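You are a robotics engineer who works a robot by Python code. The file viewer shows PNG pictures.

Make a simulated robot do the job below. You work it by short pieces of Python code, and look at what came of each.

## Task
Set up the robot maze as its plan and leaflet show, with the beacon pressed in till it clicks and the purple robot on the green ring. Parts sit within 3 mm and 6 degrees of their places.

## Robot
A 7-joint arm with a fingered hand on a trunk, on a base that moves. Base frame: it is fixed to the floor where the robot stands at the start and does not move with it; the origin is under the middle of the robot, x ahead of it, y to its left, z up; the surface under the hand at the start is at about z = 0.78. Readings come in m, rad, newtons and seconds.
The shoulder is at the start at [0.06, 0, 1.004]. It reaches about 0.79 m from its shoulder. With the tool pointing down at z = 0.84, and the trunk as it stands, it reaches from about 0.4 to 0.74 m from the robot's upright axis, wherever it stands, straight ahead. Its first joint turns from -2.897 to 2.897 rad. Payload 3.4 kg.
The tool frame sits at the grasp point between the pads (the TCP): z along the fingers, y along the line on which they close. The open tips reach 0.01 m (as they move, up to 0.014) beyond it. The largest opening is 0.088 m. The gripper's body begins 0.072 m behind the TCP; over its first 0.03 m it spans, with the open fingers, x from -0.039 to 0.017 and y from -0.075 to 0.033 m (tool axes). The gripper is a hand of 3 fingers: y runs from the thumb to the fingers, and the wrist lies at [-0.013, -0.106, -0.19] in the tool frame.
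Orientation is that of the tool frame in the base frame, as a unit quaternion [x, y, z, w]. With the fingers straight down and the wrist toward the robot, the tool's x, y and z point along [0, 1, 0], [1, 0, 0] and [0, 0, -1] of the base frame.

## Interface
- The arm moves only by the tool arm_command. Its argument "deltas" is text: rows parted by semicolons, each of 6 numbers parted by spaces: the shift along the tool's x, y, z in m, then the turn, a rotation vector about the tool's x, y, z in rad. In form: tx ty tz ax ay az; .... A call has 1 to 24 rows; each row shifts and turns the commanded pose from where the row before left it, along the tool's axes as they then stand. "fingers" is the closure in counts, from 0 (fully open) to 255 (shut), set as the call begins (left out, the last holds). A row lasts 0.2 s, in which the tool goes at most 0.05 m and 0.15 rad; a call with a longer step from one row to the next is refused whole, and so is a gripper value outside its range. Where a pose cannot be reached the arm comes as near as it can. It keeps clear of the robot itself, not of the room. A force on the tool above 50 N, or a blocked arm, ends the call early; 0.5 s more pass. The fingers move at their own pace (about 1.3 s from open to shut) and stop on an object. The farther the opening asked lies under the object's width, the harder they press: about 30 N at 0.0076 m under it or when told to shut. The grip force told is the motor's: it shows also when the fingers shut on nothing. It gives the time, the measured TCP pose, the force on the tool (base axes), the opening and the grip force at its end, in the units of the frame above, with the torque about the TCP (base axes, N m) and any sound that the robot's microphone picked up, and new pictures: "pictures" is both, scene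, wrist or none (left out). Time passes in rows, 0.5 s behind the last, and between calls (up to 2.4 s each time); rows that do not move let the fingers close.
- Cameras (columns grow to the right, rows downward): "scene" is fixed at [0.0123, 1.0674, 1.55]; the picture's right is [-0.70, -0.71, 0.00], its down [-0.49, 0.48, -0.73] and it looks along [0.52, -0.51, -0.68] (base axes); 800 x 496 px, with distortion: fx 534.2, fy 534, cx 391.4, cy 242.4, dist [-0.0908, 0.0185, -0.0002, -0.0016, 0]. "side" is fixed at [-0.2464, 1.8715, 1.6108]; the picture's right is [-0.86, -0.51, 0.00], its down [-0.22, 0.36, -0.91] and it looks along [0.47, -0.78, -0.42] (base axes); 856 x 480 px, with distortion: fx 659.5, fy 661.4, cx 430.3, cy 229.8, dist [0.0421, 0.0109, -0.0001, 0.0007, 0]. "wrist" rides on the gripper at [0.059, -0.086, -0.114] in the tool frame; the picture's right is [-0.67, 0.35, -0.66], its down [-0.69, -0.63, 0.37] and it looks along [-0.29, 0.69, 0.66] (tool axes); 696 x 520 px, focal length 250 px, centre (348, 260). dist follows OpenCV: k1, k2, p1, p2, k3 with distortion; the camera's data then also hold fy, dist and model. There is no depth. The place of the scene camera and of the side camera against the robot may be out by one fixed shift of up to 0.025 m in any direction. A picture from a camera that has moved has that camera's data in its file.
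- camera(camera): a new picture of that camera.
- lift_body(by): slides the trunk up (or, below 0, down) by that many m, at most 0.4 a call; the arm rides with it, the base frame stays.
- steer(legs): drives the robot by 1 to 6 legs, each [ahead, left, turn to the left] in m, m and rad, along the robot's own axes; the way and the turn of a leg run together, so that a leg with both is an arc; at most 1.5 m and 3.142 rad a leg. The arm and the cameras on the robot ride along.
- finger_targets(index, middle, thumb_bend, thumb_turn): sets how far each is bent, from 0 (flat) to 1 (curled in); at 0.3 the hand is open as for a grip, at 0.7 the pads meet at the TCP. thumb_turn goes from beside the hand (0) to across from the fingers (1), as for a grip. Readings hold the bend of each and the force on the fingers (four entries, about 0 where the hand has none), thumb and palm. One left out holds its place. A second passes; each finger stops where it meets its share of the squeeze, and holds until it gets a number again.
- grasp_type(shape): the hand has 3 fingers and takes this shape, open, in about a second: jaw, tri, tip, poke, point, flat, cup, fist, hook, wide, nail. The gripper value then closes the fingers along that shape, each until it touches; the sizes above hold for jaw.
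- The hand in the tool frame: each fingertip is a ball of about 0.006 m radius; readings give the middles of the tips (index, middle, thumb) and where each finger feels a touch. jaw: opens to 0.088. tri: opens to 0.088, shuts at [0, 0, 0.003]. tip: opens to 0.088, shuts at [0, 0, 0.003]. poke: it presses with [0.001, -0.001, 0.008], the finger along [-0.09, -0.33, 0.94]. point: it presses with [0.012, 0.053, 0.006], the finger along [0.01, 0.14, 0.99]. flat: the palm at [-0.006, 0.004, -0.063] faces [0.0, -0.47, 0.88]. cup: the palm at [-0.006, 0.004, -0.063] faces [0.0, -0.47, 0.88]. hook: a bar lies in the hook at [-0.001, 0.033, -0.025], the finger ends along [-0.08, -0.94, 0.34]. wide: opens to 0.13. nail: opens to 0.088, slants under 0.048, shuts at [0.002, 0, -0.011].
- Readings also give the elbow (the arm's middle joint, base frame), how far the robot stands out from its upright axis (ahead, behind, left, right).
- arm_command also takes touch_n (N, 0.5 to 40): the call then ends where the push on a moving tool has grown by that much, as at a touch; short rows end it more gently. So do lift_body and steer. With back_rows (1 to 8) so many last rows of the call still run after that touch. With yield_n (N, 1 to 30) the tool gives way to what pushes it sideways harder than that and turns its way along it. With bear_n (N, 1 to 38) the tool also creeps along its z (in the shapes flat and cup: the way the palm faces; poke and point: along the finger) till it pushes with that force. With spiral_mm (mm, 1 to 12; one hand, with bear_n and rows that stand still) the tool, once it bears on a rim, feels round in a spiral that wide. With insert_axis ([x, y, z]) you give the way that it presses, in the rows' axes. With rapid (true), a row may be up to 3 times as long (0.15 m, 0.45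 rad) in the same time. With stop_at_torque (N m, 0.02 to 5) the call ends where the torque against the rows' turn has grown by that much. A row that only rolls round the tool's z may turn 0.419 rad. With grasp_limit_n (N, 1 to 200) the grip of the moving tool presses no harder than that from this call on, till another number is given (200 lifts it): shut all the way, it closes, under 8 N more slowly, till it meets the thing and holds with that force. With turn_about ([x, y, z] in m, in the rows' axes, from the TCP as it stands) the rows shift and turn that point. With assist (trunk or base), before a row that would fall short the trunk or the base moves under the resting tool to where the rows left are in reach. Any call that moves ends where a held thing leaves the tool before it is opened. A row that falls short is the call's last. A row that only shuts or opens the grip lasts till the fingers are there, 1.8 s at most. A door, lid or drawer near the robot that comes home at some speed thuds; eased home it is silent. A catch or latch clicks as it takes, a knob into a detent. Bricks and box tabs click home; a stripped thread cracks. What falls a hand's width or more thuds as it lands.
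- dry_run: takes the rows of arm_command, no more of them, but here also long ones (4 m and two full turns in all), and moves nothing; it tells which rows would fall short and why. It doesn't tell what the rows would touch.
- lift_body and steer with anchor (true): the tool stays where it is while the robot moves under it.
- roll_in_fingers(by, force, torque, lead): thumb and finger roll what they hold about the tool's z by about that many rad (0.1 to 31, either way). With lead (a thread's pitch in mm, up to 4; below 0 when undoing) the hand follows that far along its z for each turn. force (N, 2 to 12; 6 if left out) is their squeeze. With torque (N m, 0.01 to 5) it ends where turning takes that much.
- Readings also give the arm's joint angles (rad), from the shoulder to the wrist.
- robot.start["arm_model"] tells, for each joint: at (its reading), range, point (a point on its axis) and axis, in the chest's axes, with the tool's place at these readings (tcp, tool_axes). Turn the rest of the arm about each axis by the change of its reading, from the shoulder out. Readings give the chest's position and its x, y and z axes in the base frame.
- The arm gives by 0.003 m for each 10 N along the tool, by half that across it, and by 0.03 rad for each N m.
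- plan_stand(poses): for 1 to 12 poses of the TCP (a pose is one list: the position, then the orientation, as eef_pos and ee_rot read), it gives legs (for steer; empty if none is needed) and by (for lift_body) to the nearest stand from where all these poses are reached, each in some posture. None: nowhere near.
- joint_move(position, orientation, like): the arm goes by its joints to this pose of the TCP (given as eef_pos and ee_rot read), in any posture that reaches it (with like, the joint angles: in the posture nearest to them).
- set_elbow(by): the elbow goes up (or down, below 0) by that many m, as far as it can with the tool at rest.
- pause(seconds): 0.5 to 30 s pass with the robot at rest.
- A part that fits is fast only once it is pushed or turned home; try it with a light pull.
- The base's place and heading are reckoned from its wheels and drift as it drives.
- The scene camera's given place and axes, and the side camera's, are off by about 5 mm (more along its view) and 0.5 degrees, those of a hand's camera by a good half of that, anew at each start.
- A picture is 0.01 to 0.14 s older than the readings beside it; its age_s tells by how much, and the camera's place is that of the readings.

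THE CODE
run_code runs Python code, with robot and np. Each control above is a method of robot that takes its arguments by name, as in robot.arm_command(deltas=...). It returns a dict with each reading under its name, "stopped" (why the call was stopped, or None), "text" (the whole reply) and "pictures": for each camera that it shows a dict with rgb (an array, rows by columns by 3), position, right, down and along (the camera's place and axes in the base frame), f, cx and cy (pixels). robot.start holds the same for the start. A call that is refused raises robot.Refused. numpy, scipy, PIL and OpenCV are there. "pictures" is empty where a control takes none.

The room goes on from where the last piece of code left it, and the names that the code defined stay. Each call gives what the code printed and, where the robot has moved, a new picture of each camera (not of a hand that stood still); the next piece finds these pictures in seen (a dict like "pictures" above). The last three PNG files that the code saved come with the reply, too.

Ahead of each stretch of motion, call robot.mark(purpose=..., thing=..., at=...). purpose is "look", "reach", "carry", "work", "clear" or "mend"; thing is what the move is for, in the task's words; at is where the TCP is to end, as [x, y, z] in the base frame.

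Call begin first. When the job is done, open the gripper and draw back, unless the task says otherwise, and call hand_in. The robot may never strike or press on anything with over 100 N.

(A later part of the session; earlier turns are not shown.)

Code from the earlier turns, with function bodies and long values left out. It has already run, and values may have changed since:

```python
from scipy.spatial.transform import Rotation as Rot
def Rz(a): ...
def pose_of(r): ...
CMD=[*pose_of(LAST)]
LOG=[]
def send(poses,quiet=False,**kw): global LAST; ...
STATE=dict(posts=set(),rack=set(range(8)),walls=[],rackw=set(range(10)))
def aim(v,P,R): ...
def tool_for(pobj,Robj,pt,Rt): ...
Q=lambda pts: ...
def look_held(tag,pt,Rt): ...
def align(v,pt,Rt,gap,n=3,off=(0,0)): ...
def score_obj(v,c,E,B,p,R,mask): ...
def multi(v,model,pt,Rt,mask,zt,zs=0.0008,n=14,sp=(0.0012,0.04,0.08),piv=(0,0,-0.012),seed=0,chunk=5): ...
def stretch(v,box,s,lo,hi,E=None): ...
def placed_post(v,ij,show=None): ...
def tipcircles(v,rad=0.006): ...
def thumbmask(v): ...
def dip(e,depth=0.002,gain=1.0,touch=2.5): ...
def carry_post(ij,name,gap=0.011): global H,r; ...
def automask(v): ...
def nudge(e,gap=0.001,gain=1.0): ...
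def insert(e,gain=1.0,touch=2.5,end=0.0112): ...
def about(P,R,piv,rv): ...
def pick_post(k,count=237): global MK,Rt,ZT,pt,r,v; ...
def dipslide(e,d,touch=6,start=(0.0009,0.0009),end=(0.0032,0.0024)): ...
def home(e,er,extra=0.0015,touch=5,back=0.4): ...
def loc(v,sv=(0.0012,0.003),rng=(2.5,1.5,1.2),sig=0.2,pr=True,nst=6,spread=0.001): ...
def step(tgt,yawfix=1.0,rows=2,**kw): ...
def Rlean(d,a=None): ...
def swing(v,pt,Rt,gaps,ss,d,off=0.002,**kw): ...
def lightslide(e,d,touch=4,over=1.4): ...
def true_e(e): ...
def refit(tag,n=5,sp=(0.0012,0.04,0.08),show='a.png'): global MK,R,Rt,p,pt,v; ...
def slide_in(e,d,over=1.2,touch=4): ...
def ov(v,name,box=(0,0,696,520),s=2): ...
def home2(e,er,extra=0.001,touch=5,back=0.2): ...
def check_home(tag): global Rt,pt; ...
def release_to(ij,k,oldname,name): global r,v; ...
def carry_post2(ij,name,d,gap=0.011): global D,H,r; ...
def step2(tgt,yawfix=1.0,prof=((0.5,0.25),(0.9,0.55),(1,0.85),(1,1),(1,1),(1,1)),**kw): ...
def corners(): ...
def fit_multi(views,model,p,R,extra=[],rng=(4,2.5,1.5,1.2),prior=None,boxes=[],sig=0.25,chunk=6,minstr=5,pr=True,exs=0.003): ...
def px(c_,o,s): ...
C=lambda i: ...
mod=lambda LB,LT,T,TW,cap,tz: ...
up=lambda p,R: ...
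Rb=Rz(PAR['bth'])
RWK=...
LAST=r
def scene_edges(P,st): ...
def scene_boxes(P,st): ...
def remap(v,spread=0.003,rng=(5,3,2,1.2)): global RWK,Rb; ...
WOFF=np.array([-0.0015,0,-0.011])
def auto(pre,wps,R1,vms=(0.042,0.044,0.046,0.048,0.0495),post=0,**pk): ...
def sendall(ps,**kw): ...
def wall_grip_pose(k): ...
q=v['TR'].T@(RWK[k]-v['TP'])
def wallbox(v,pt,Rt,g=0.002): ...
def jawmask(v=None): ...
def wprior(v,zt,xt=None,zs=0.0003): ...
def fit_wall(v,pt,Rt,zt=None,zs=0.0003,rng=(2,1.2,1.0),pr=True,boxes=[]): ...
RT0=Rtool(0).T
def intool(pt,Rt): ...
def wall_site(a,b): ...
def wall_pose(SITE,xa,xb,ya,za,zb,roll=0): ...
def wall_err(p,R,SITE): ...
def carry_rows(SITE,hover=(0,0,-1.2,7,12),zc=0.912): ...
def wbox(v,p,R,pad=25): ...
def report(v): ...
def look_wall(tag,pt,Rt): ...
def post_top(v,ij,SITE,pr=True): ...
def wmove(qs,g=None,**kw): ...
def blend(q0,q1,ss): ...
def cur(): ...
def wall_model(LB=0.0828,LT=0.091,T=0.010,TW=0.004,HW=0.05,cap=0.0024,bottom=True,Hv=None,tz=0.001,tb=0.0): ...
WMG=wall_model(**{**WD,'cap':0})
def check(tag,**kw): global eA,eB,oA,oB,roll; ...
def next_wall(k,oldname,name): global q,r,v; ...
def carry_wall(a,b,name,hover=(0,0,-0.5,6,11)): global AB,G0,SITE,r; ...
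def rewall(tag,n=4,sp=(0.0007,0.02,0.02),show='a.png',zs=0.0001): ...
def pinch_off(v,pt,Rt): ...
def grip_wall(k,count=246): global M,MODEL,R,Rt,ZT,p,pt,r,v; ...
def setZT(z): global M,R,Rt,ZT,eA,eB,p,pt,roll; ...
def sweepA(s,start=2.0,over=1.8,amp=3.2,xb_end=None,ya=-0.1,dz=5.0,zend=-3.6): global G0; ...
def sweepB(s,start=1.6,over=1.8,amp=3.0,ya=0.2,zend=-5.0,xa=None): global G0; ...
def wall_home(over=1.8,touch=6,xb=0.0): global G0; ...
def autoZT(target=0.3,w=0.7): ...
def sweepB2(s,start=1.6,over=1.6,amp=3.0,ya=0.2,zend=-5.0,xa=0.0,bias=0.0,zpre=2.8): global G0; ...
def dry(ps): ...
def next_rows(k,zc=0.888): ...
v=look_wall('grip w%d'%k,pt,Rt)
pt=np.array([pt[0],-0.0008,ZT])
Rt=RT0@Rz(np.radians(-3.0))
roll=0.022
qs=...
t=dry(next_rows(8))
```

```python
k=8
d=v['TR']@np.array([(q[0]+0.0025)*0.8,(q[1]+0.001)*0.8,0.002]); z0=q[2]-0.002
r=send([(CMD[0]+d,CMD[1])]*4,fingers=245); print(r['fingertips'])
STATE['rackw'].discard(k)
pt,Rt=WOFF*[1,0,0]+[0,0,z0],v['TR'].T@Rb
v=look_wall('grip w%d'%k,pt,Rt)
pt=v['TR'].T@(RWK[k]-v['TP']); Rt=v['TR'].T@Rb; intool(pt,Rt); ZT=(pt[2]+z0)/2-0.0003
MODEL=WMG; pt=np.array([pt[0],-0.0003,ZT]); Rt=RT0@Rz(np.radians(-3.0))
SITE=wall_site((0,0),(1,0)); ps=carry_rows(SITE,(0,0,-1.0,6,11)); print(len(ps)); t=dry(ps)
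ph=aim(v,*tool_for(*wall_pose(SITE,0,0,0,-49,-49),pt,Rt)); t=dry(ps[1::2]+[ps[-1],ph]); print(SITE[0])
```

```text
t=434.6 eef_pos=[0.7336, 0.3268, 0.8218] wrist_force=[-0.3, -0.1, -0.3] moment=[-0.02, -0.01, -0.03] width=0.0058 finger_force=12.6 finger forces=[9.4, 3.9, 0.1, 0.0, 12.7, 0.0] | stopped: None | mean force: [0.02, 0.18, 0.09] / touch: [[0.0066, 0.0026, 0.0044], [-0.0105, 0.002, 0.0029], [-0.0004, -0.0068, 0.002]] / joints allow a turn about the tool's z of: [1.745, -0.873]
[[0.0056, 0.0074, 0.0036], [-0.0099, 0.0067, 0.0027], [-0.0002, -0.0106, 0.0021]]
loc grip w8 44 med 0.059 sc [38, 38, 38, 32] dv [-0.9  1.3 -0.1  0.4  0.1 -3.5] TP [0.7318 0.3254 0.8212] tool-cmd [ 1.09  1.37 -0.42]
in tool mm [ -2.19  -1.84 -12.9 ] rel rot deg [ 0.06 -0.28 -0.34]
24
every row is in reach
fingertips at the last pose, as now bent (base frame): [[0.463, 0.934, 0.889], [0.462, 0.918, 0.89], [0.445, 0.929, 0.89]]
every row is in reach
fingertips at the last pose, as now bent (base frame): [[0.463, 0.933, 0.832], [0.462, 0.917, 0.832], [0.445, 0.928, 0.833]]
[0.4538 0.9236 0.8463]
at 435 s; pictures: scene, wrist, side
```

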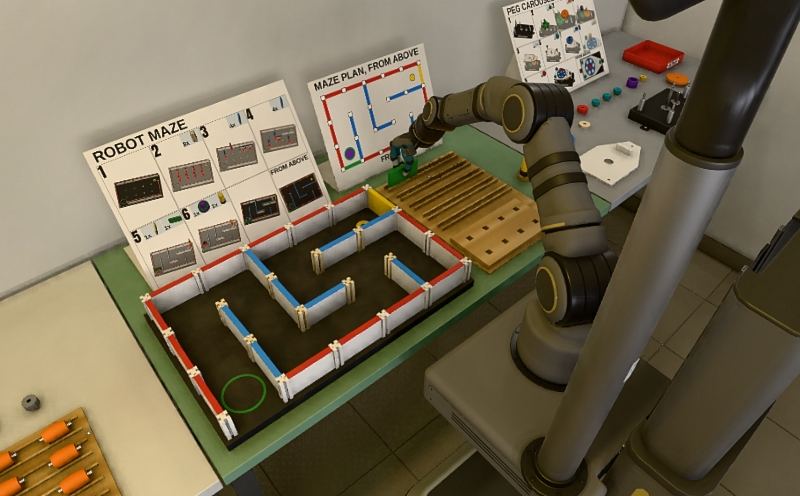

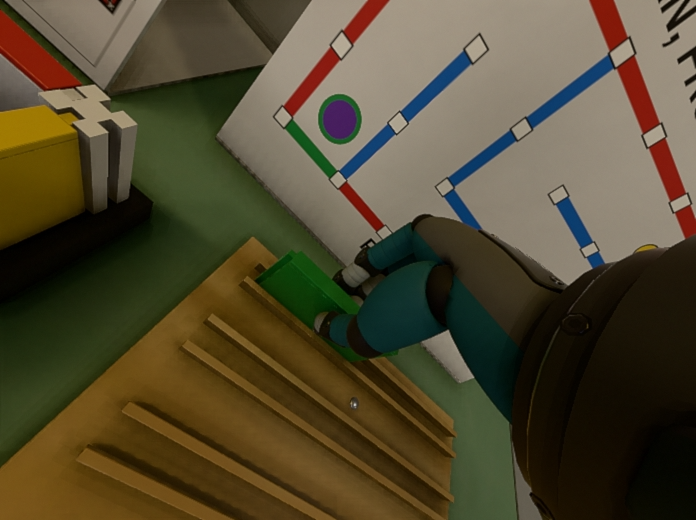

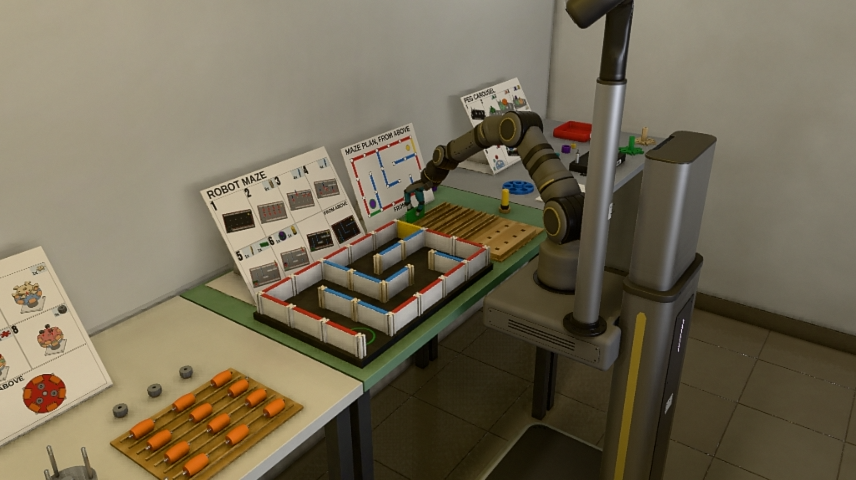

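```python
carry_wall((0,0),(1,0),'green gate',hover=(0,0,-1.0,7,12)); autoZT()
```

```text
24
t=441.0 eef_pos=[0.4531, 0.9289, 0.8919] wrist_force=[0.3, 0.0, 0.4] moment=[0.01, -0.03, -0.01] width=0.005 finger_force=6.4 finger forces=[3.7, 1.8, 0.1, 0.0, 5.6, 0.1] | stopped: None | touch: [[0.0052, 0.0035, 0.0043], [-0.0088, 0.0021, 0.003], [-0.0001, -0.0072, 0.0025]] / joints allow a turn about the tool's z of: [1.222, -3.142]
[[0.005, 0.0074, 0.0041], [-0.0086, 0.0076, 0.0024], [-0.0002, -0.0106, 0.0021]] [-0.998, 0.489, 0.335, 1.669, -0.944, 1.04, 1.731]
loc hover green gate 151 med 0.082 sc [93, 93, 93, 93] dv [ 0.1  1.5 -1.1  0.4  0.7 -0.3] TP [0.4522 0.9275 0.8927] tool-cmd [-1.01  2.05  1.59]
scores [52.8, 52.8, 52.8, 52.8, 52.8, 52.8]
free in tool mm [ -1.33  -1.37 -11.93] rel rot deg [-1.    1.36  0.35]
fit n 92 med 0.104 sd [0.09 0.06 0.09 2.16 1.74 1.45] extra []
in tool mm [ -1.22  -1.95 -12.77] rel rot deg [-0.84  1.11  0.62]
A [-7.22 -0.23  8.53] B [-1.99  0.11 14.26] roll deg 0.83
post (0, 0) n 56 top [-0.12  0.16  0.02] rot [-0.   0.1  0.1]
post (1, 0) n 52 top [-0.07 -0.16 -0.01] rot [ 0.1 -0.  -0.1]
if free: A [-1.78 -0.25  9.29] B [-2.27 -0.14 13.68] roll deg -0.23
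A [-6.93 -0.37  8.03] B [-1.89 -0.03 13.94] roll deg 0.97
ZT -12.86 -> -12.41 pinch 0.7 -> 0.42
at 441 s; pictures: scene, wrist, side, a.png
```

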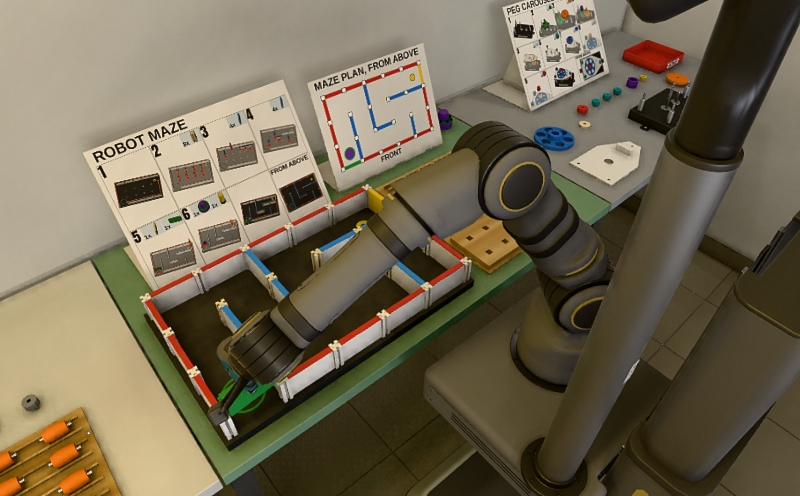

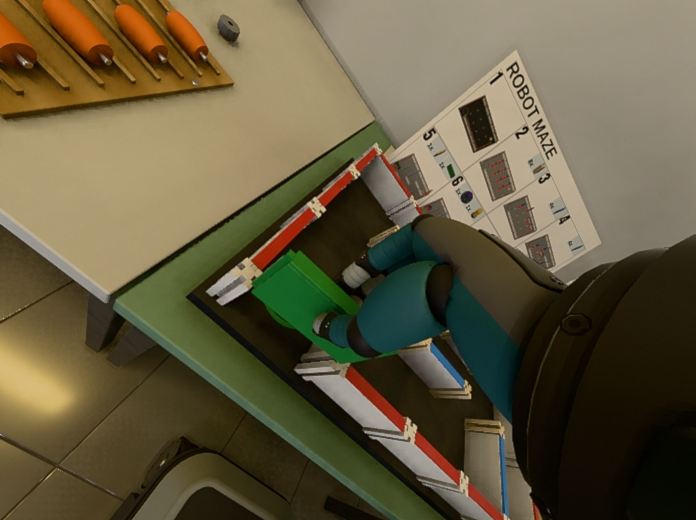

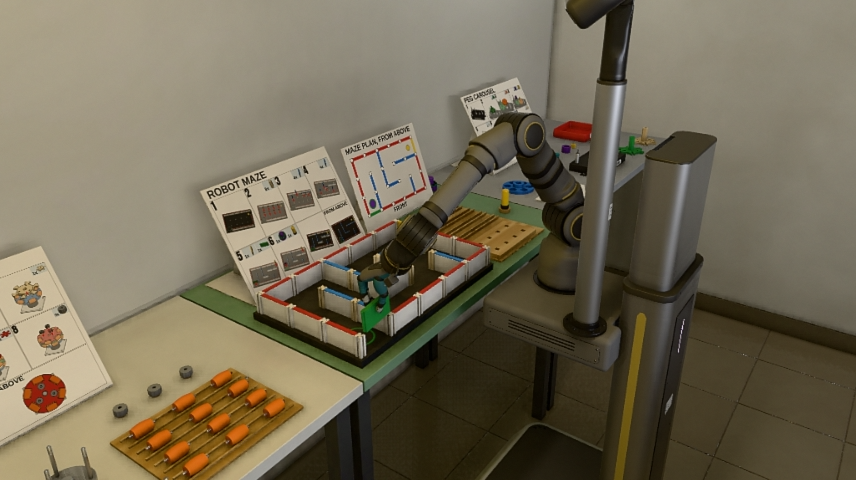

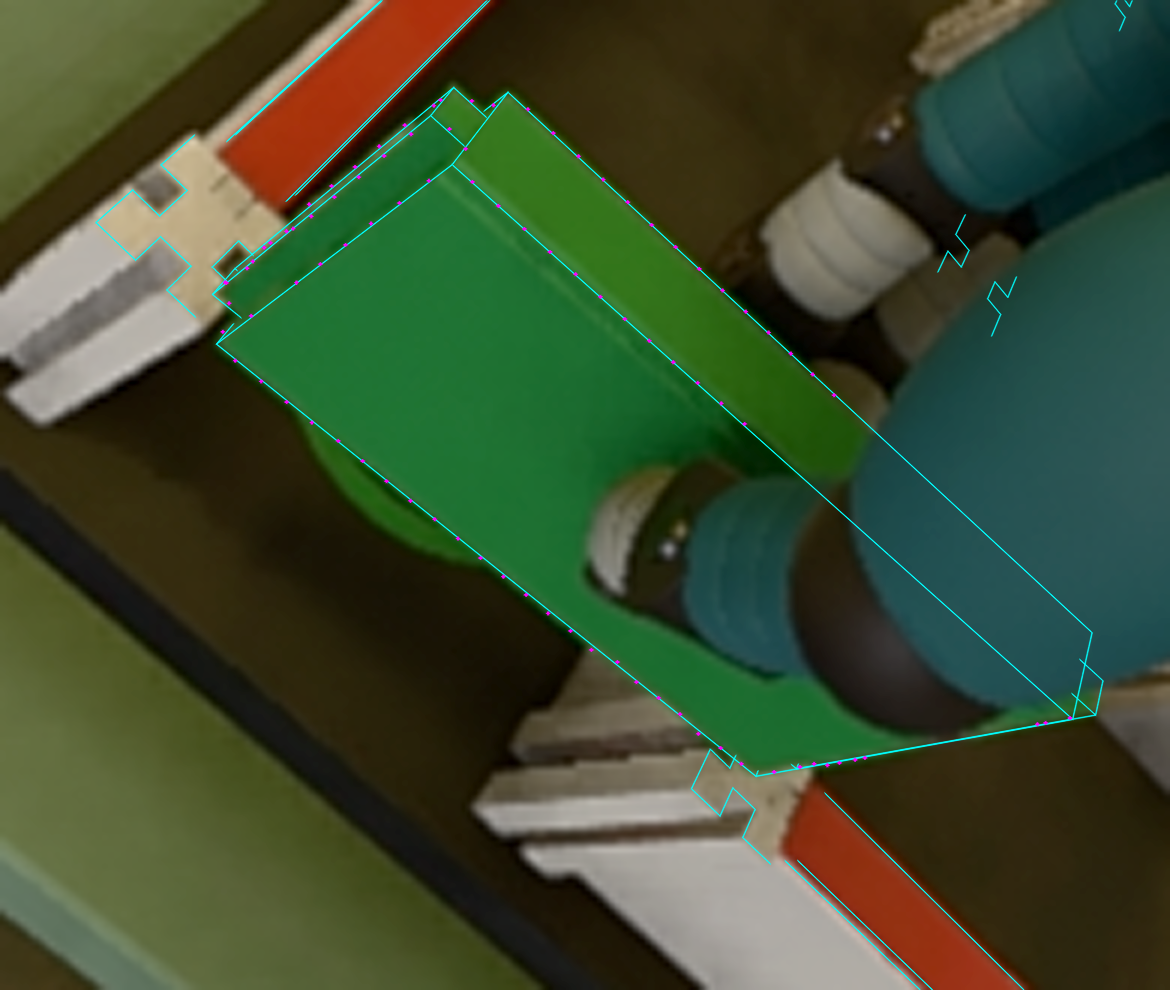

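```python
robot.mark(purpose='work',thing='green gate',at=(SITE[0]-[0,0,0.012]).tolist())
G0=(pt.copy(),Rt.copy()); r=wmove(blend(cur(),(-1.8,-1.2,-0.7,2.0,8.5,0.012),[.35,.8,1,1]))
check('low w8',n=6,sp=(0.001,0.02,0.04))
```

```text
t=442.0 eef_pos=[0.4574, 0.9276, 0.8875] wrist_force=[0.0, -0.4, -0.2] moment=[0.03, 0.0, 0.0] width=0.0062 finger_force=10.3 finger forces=[6.3, 3.0, 0.0, 0.0, 9.2, 0.1] | stopped: None | touch: [[0.0048, 0.0034, 0.0029], [-0.0104, 0.0027, 0.0029], [0.0002, -0.0068, 0.0022]] / joints allow a turn about the tool's z of: [1.222, -3.142]
loc low w8 159 med 0.079 sc [106, 106, 106, 106] dv [-1.2  0.7 -0.7  0.2 -0.1 -0.9] TP [0.456  0.927  0.8884] tool-cmd [0.03 2.07 3.  ]
scores [52.7, 52.7, 52.7, 52.7, 52.7, 52.7]
free in tool mm [ -1.58  -0.94 -12.26] rel rot deg [-0.41  2.57  1.48]
fit n 89 med 0.070 sd [0.1  0.06 0.09 2.24 1.78 1.55] extra []
in tool mm [ -1.57  -1.06 -12.4 ] rel rot deg [-0.36  2.5   1.51]
A [-2.16 -0.45  3.92] B [ 0.12 -0.24  9.55] roll deg 2.06
post (0, 0) n 58 top [-0.09  0.05  0.01] rot [0.1 0.1 0.1]
post (1, 0) n 51 top [-0.08 -0.06 -0.01] rot [-0.1  0.   0.1]
if free: A [-0.89 -0.64  3.37] B [-0.21 -0.4   9.97] roll deg 0.81
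at 442 s; pictures: scene, wrist, side, a.png
```

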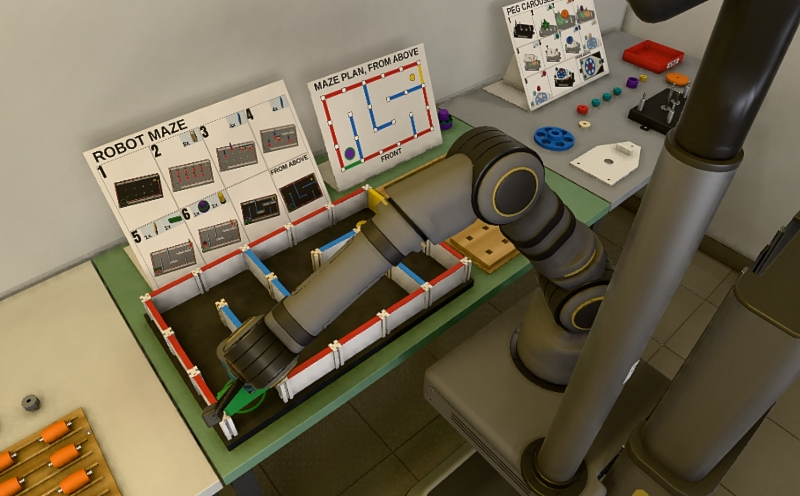

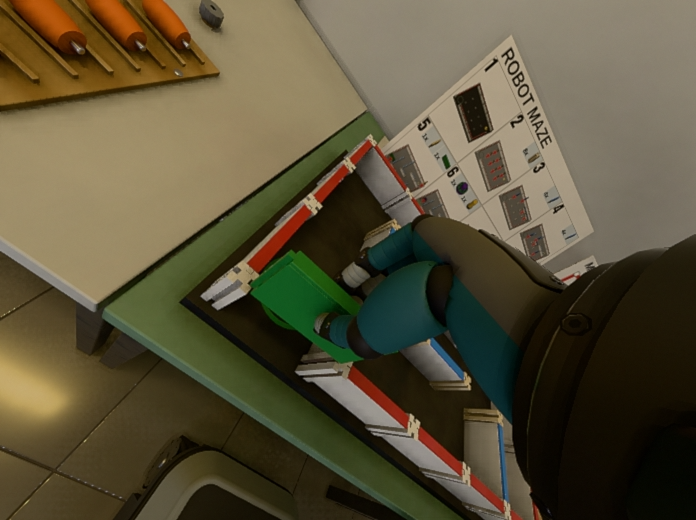

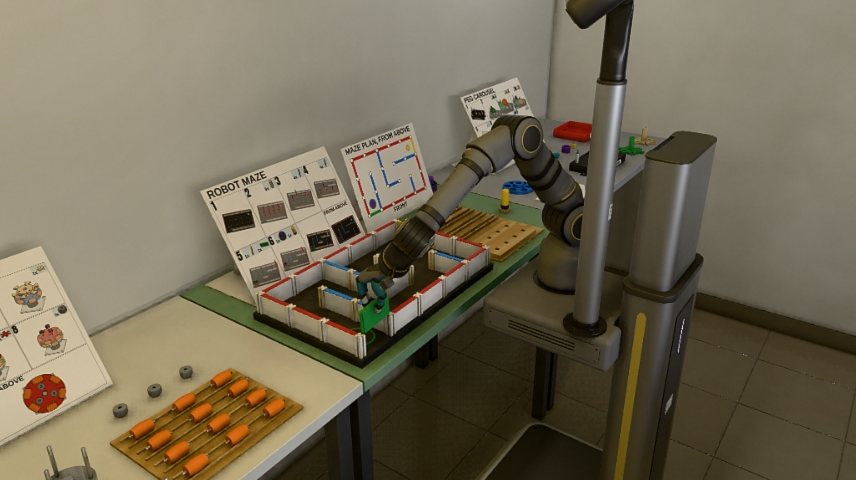

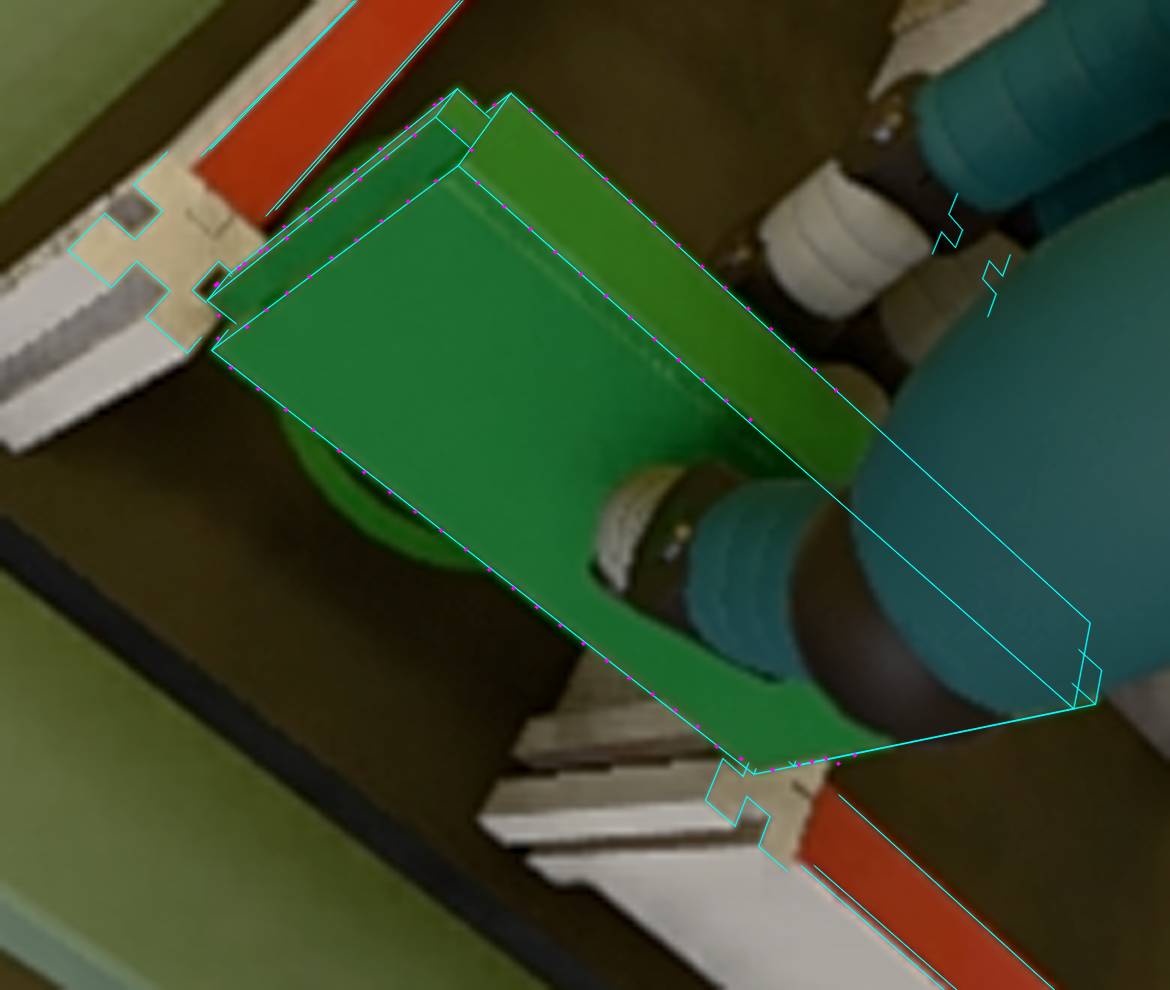

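```python
roll=0.022
r=sweepA(+1,start=1.7,amp=2.8,over=1.4,ya=-0.7,dz=6.5,xb_end=-0.6)
check('A w8',n=6,sp=(0.001,0.02,0.04))
```

```text
t=444.9 eef_pos=[0.4591, 0.9295, 0.8814] wrist_force=[-1.0, -0.8, -1.3] moment=[0.04, 0.03, -0.02] width=0.0053 finger_force=6.3 finger forces=[3.7, 2.3, 0.1, 0.0, 6.3, 0.0] | stopped: None | mean force: [-0.15, -0.27, -0.32] / touch: [[0.0053, 0.0033, 0.003], [-0.0093, 0.0022, 0.0037], [0.0003, -0.0068, 0.003]] / joints allow a turn about the tool's z of: [1.222, -3.316]
loc A w8 153 med 0.066 sc [105, 105, 105, 105] dv [-0.4 -0.6 -0.6 -1.2  0.3  0. ] TP [0.4573 0.9283 0.8813] tool-cmd [1.42 3.3  2.98]
scores [55.1, 55.1, 55.1, 55.1, 55.1, 55.1]
free in tool mm [ -1.26  -1.38 -12.1 ] rel rot deg [-1.37  2.17  1.61]
fit n 91 med 0.069 sd [0.1  0.06 0.09 2.08 1.72 1.46] extra []
in tool mm [ -1.24  -1.58 -12.38] rel rot deg [-1.3   2.07  1.7 ]
A [ 0.72  0.12 -4.37] B [0.62 0.47 3.64] roll deg 0.53
post (0, 0) n 62 top [-0.07  0.05  0.01] rot [0.1 0.1 0.2]
post (1, 0) n 54 top [-0.02 -0.24  0.  ] rot [0.1 0.1 0. ]
if free: A [ 1.01  0.63 -3.62] B [0.64 0.87 2.89] roll deg 0.96
at 445 s; pictures: scene, wrist, side, a.png
```

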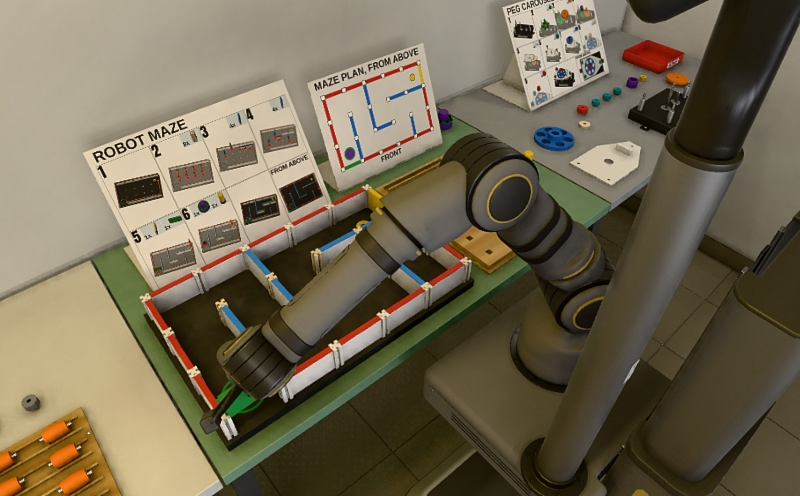

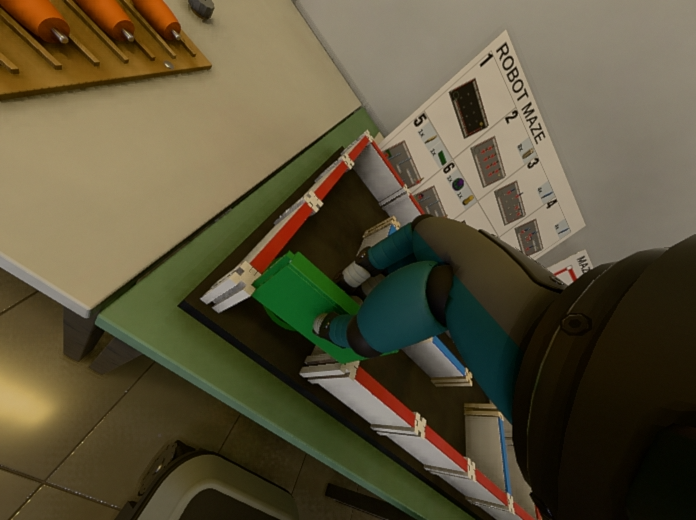

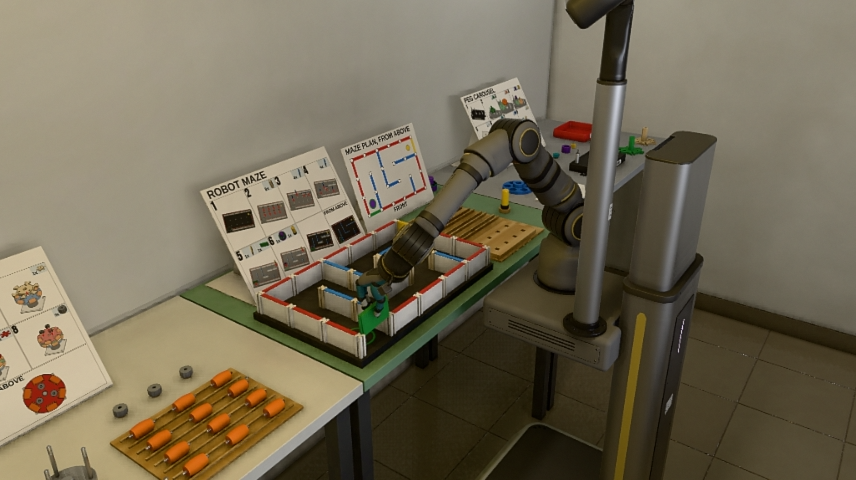

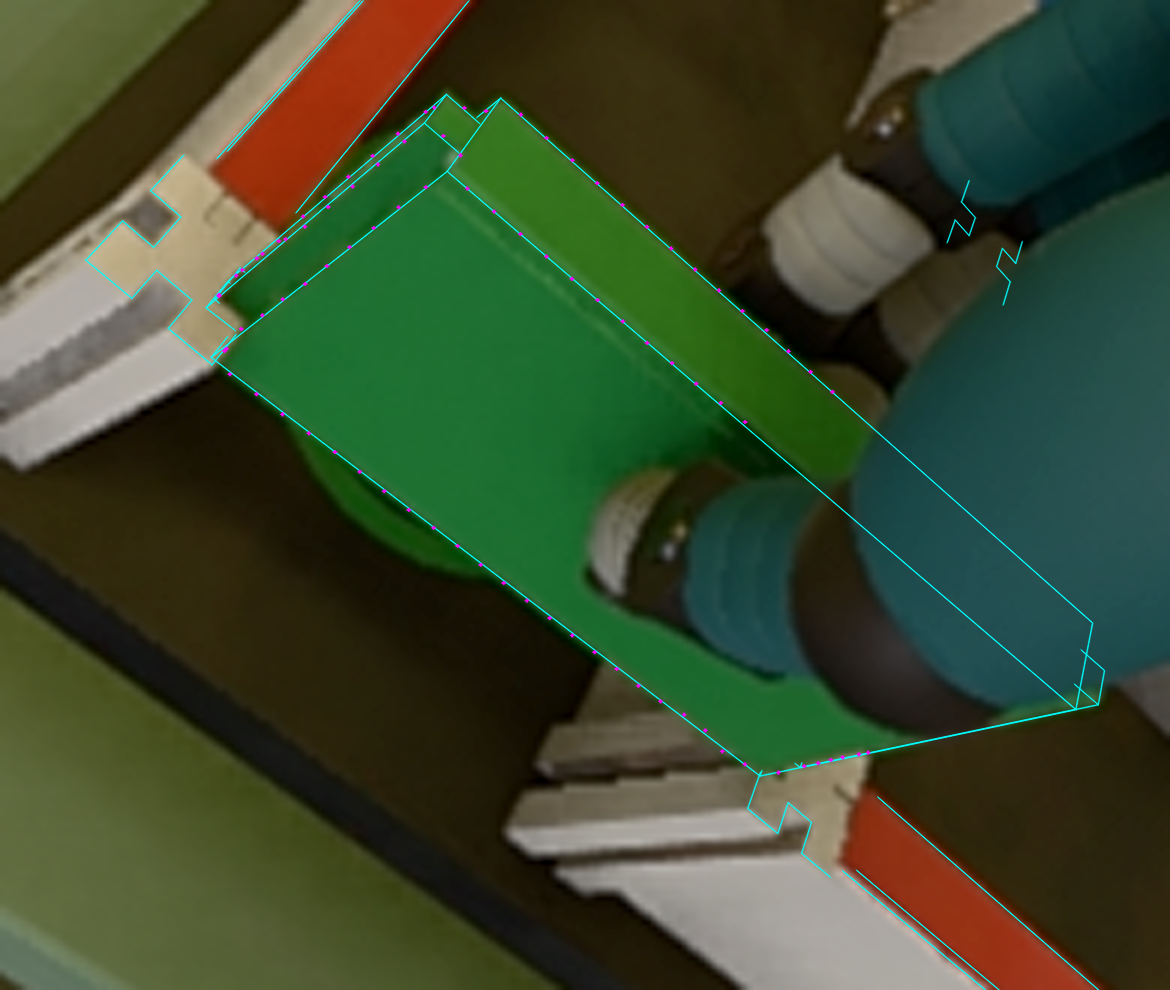

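```python
r=sweepB2(-1,start=1.4,amp=2.6,ya=0.3,xa=0.3,bias=0.2)
check('B w8',n=6,sp=(0.001,0.02,0.04))
```

```text
t=447.7 eef_pos=[0.4558, 0.9267, 0.8774] wrist_force=[0.7, 2.4, 0.4] moment=[0.0, -0.02, 0.05] width=0.0062 finger_force=10.8 finger forces=[6.4, 4.3, 0.0, 0.1, 10.4, 0.1] | stopped: stopped in row 11: the force on the tool changed by as much as was asked; the commanded pose now lies on the row's line, as far along as the tool got | touch: [[0.0058, 0.0031, 0.003], [-0.0091, 0.0039, 0.0031], [0.0011, -0.0065, 0.002]] / joints allow a turn about the tool's z of: [1.396, -3.316] / stopped in row 11: the force on the tool changed by as much as was asked; the commanded pose now lies on the row's line, as far along as the tool got
loc B w8 143 med 0.076 sc [101, 101, 101, 101] dv [-0.9  0.5 -1.   0.5 -1.2  0.2] TP [0.4551 0.9268 0.8781] tool-cmd [0.13 3.39 6.25]
scores [49.1, 49.1, 49.1, 49.1, 49.1, 19.4]
free in tool mm [  0.77  -1.3  -12.63] rel rot deg [-5.18  1.06  1.26]
fit n 88 med 0.087 sd [0.1  0.07 0.09 2.42 1.65 1.86] extra []
in tool mm [  0.76  -1.15 -12.42] rel rot deg [-5.23  1.13  1.21]
A [ 0.94 -1.76 -8.89] B [-0.79 -1.08  2.05] roll deg -0.84
post (0, 0) n 64 top [-0.07  0.04  0.02] rot [0.1 0.1 0.3]
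post (1, 0) n 49 top [-0.06 -0.3   0.  ] rot [ 0.1  0.1 -0.1]
if free: A [-0.72 -0.18 -6.09] B [-1.52 -0.05 -1.32] roll deg -0.02
at 448 s; pictures: scene, wrist, side, a.png
```

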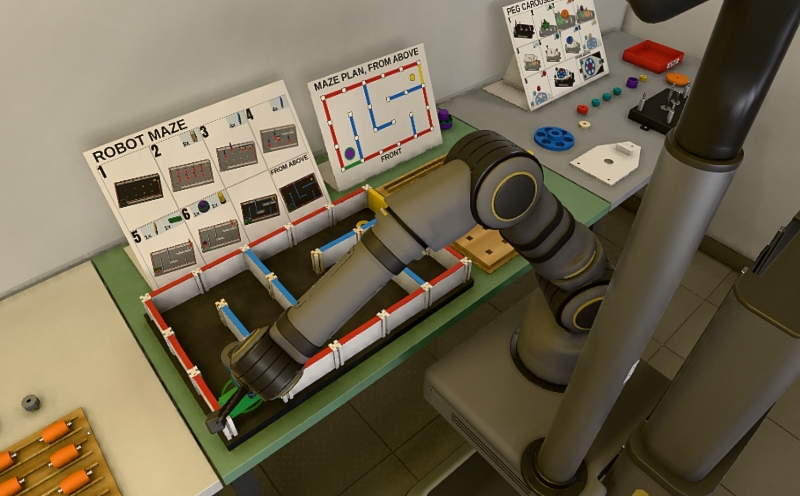

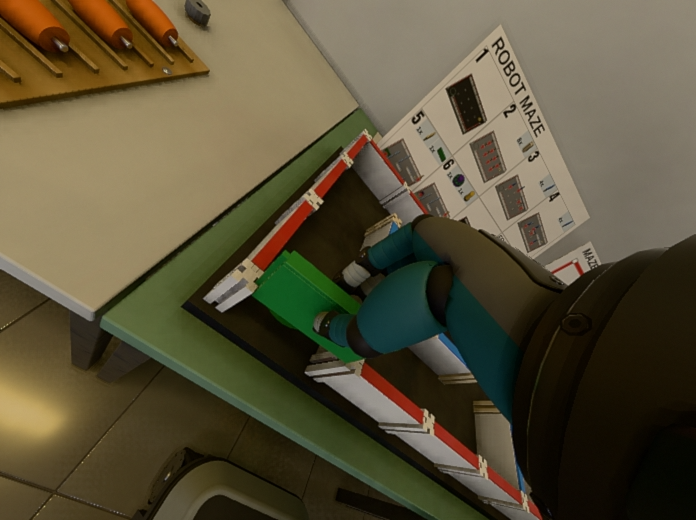

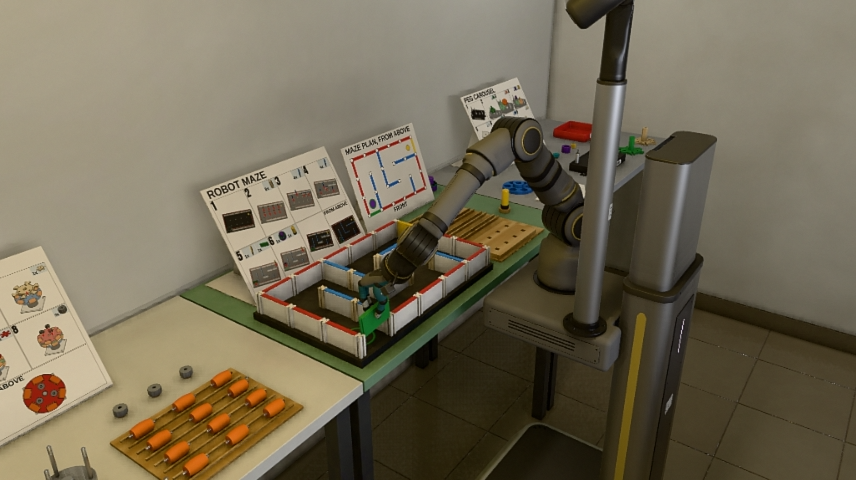

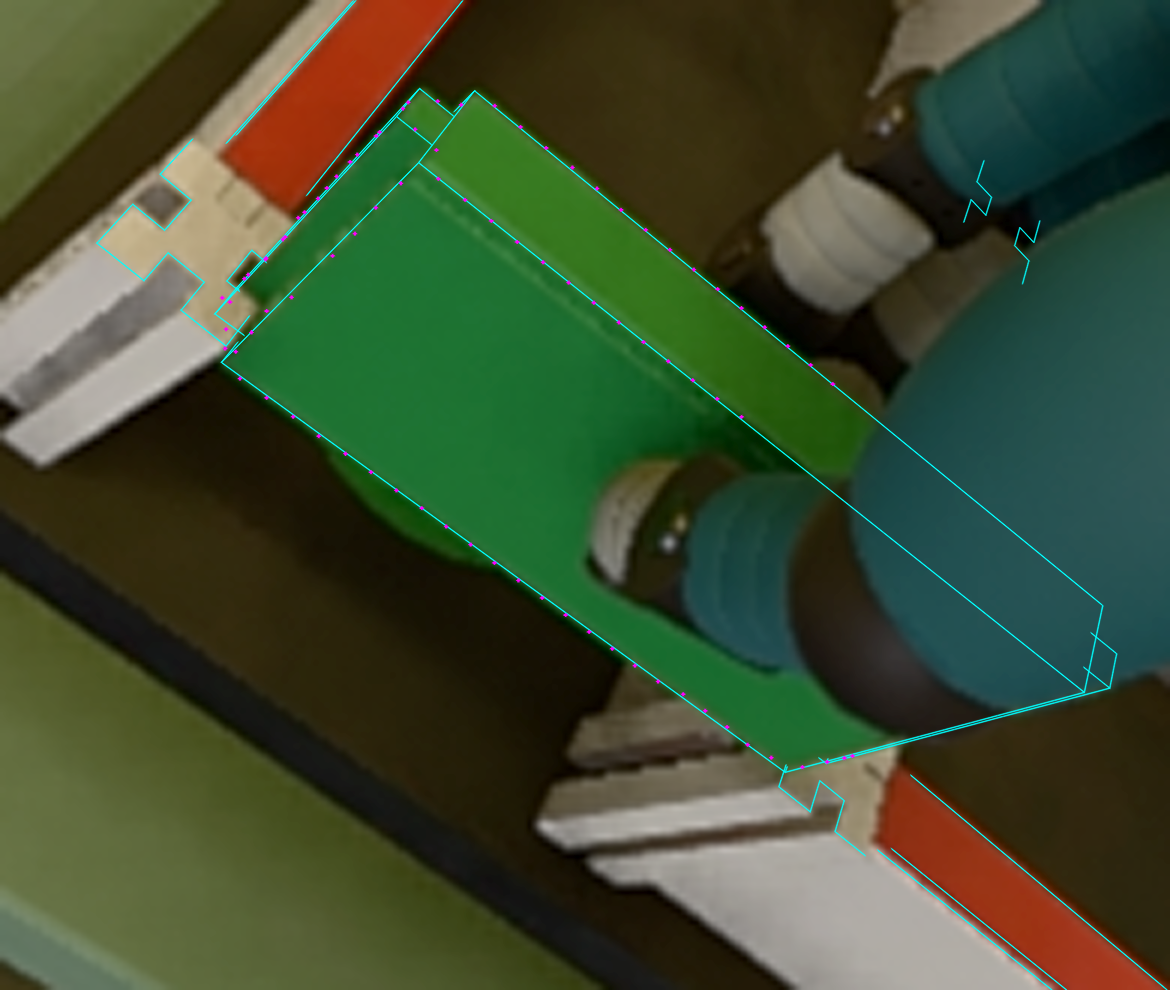

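```python
P_,R_=pose_of(r); print('meas-cmd',(P_-CMD[0])*1e3,np.degrees(Rot.from_matrix(R_@CMD[1].T).as_rotvec()))
for L_ in LOG[-4:-1]: 
    P2,R2=pose_of(L_[2]); print('earlier meas-cmd',(P2-L_[0])*1e3,np.degrees(Rot.from_matrix(R2@L_[1].T).as_rotvec()))
t=robot.dry_run(deltas='0 0 0 0 0 0')['text']; print(t); print(np.array(r['fingertips'])@CMD[1].T+CMD[0])
```

```text
meas-cmd [0.8754 3.3246 5.5076] [-0.3619  0.0471 -0.1414]
earlier meas-cmd [-0.1077  3.4405  0.7568] [ 0.2725 -0.0078 -0.0229]
earlier meas-cmd [1.438  2.6437 2.0961] [0.269  0.1508 0.011 ]
earlier meas-cmd [3.2084 4.5135 3.0567] [0.2347 0.3444 0.1851]
every row is in reach
fingertips at the last pose, as now bent (base frame): [[0.464, 0.931, 0.875], [0.463, 0.917, 0.875], [0.446, 0.929, 0.875]]
[[0.4625 0.9272 0.8693]
 [0.4609 0.9136 0.8692]
 [0.4444 0.9257 0.87  ]]
at 448 s; pictures: scene, wrist, side
```

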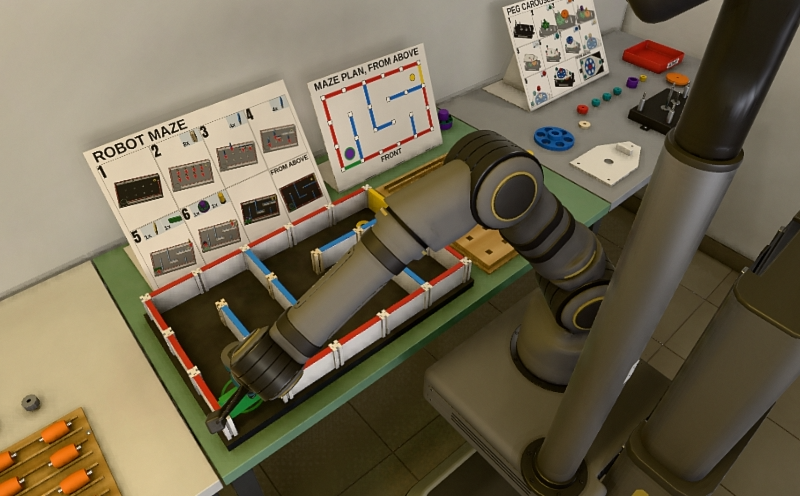

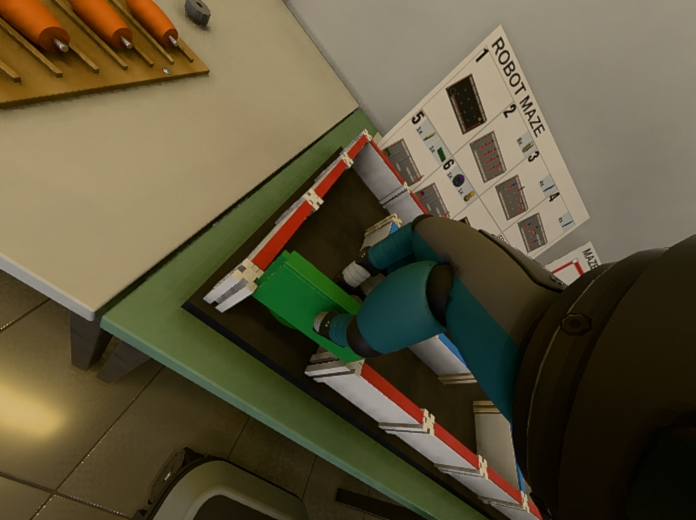

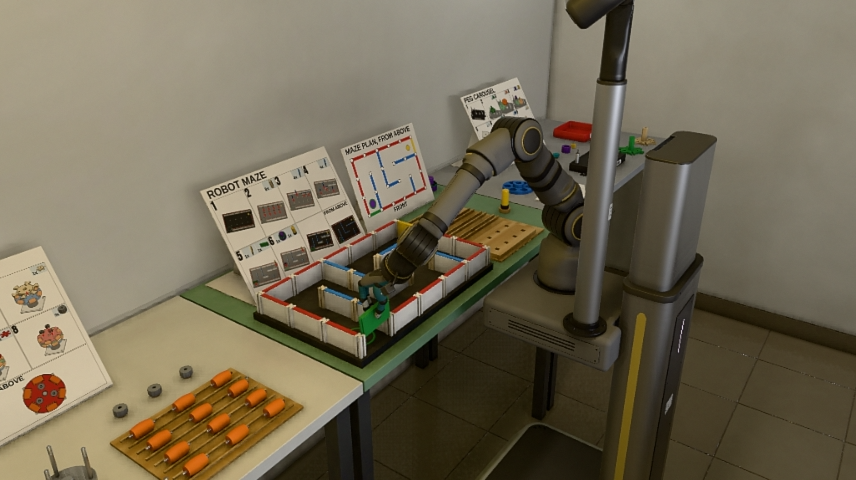

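```python
import re
def resync():
    t=robot.dry_run(deltas='0 0 0 0 0 0')['text']; ft=np.array(eval(t.split('(base frame):')[1].strip().split('\n')[0]))
    d=(ft-(np.array(LAST['fingertips'])@CMD[1].T+CMD[0])).mean(0); CMD[0]=CMD[0]+d; print('resync',d*1e3); return d
d=resync(); v['cmd']=(CMD[0].copy(),CMD[1].copy())
robot.mark(purpose='mend',thing='green gate',at=(SITE[0]-[0,0,0.012]).tolist())
G0=(pt.copy(),Rt.copy())
qs=[(0.7,-0.4,-1.5,-7.5,3.2,-0.01),(0.5,0.3,-0.7,-5.6,3.5,0),(0.4,0.8,-0.2,-4.8,2.8,0.003)]
r=wmove(qs+[qs[-1]]*2,touch_n=6)
check('re w8',n=6,sp=(0.001,0.02,0.04))
```

```text
resync [1.7419 3.4797 5.5033]
t=448.8 eef_pos=[0.4577, 0.9264, 0.8798] wrist_force=[0.0, -0.9, 0.3] moment=[-0.01, -0.03, 0.0] width=0.0061 finger_force=10.0 finger forces=[6.5, 3.6, 0.0, 0.0, 10.1, 0.1] | stopped: None | mean force: [-0.16, -0.13, -0.29] / touch: [[0.0053, 0.0038, 0.0031], [-0.0082, 0.0046, 0.0027], [0.0004, -0.0071, 0.0021]] / joints allow a turn about the tool's z of: [1.396, -3.316]
loc re w8 146 med 0.076 sc [99, 99, 99, 99] dv [-0.6  0.5 -2.3 -0.7 -3.4  1.2] TP [0.4567 0.9264 0.8801] tool-cmd [-1.14 -0.47  0.13]
scores [50.3, 50.3, 50.3, 50.3, 50.3, 34.0]
free in tool mm [ -0.29  -1.02 -12.62] rel rot deg [-3.09  2.22  0.77]
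fit n 91 med 0.090 sd [0.1  0.07 0.09 2.38 1.73 1.77] extra []
in tool mm [ -0.3   -0.87 -12.42] rel rot deg [-3.14  2.3   0.72]
A [ 0.62  0.18 -3.96] B [-0.02  0.3   0.55] roll deg 1.45
post (0, 0) n 62 top [-0.13  0.18  0.04] rot [-0.1  0.1 -0.1]
post (1, 0) n 45 top [-0.06 -0.22 -0.  ] rot [0.1 0.1 0.1]
if free: A [ 0.98 -0.62 -5.51] B [ 1.04 -0.29  2.3 ] roll deg 0.29
at 449 s; pictures: scene, wrist, side, a.png
```

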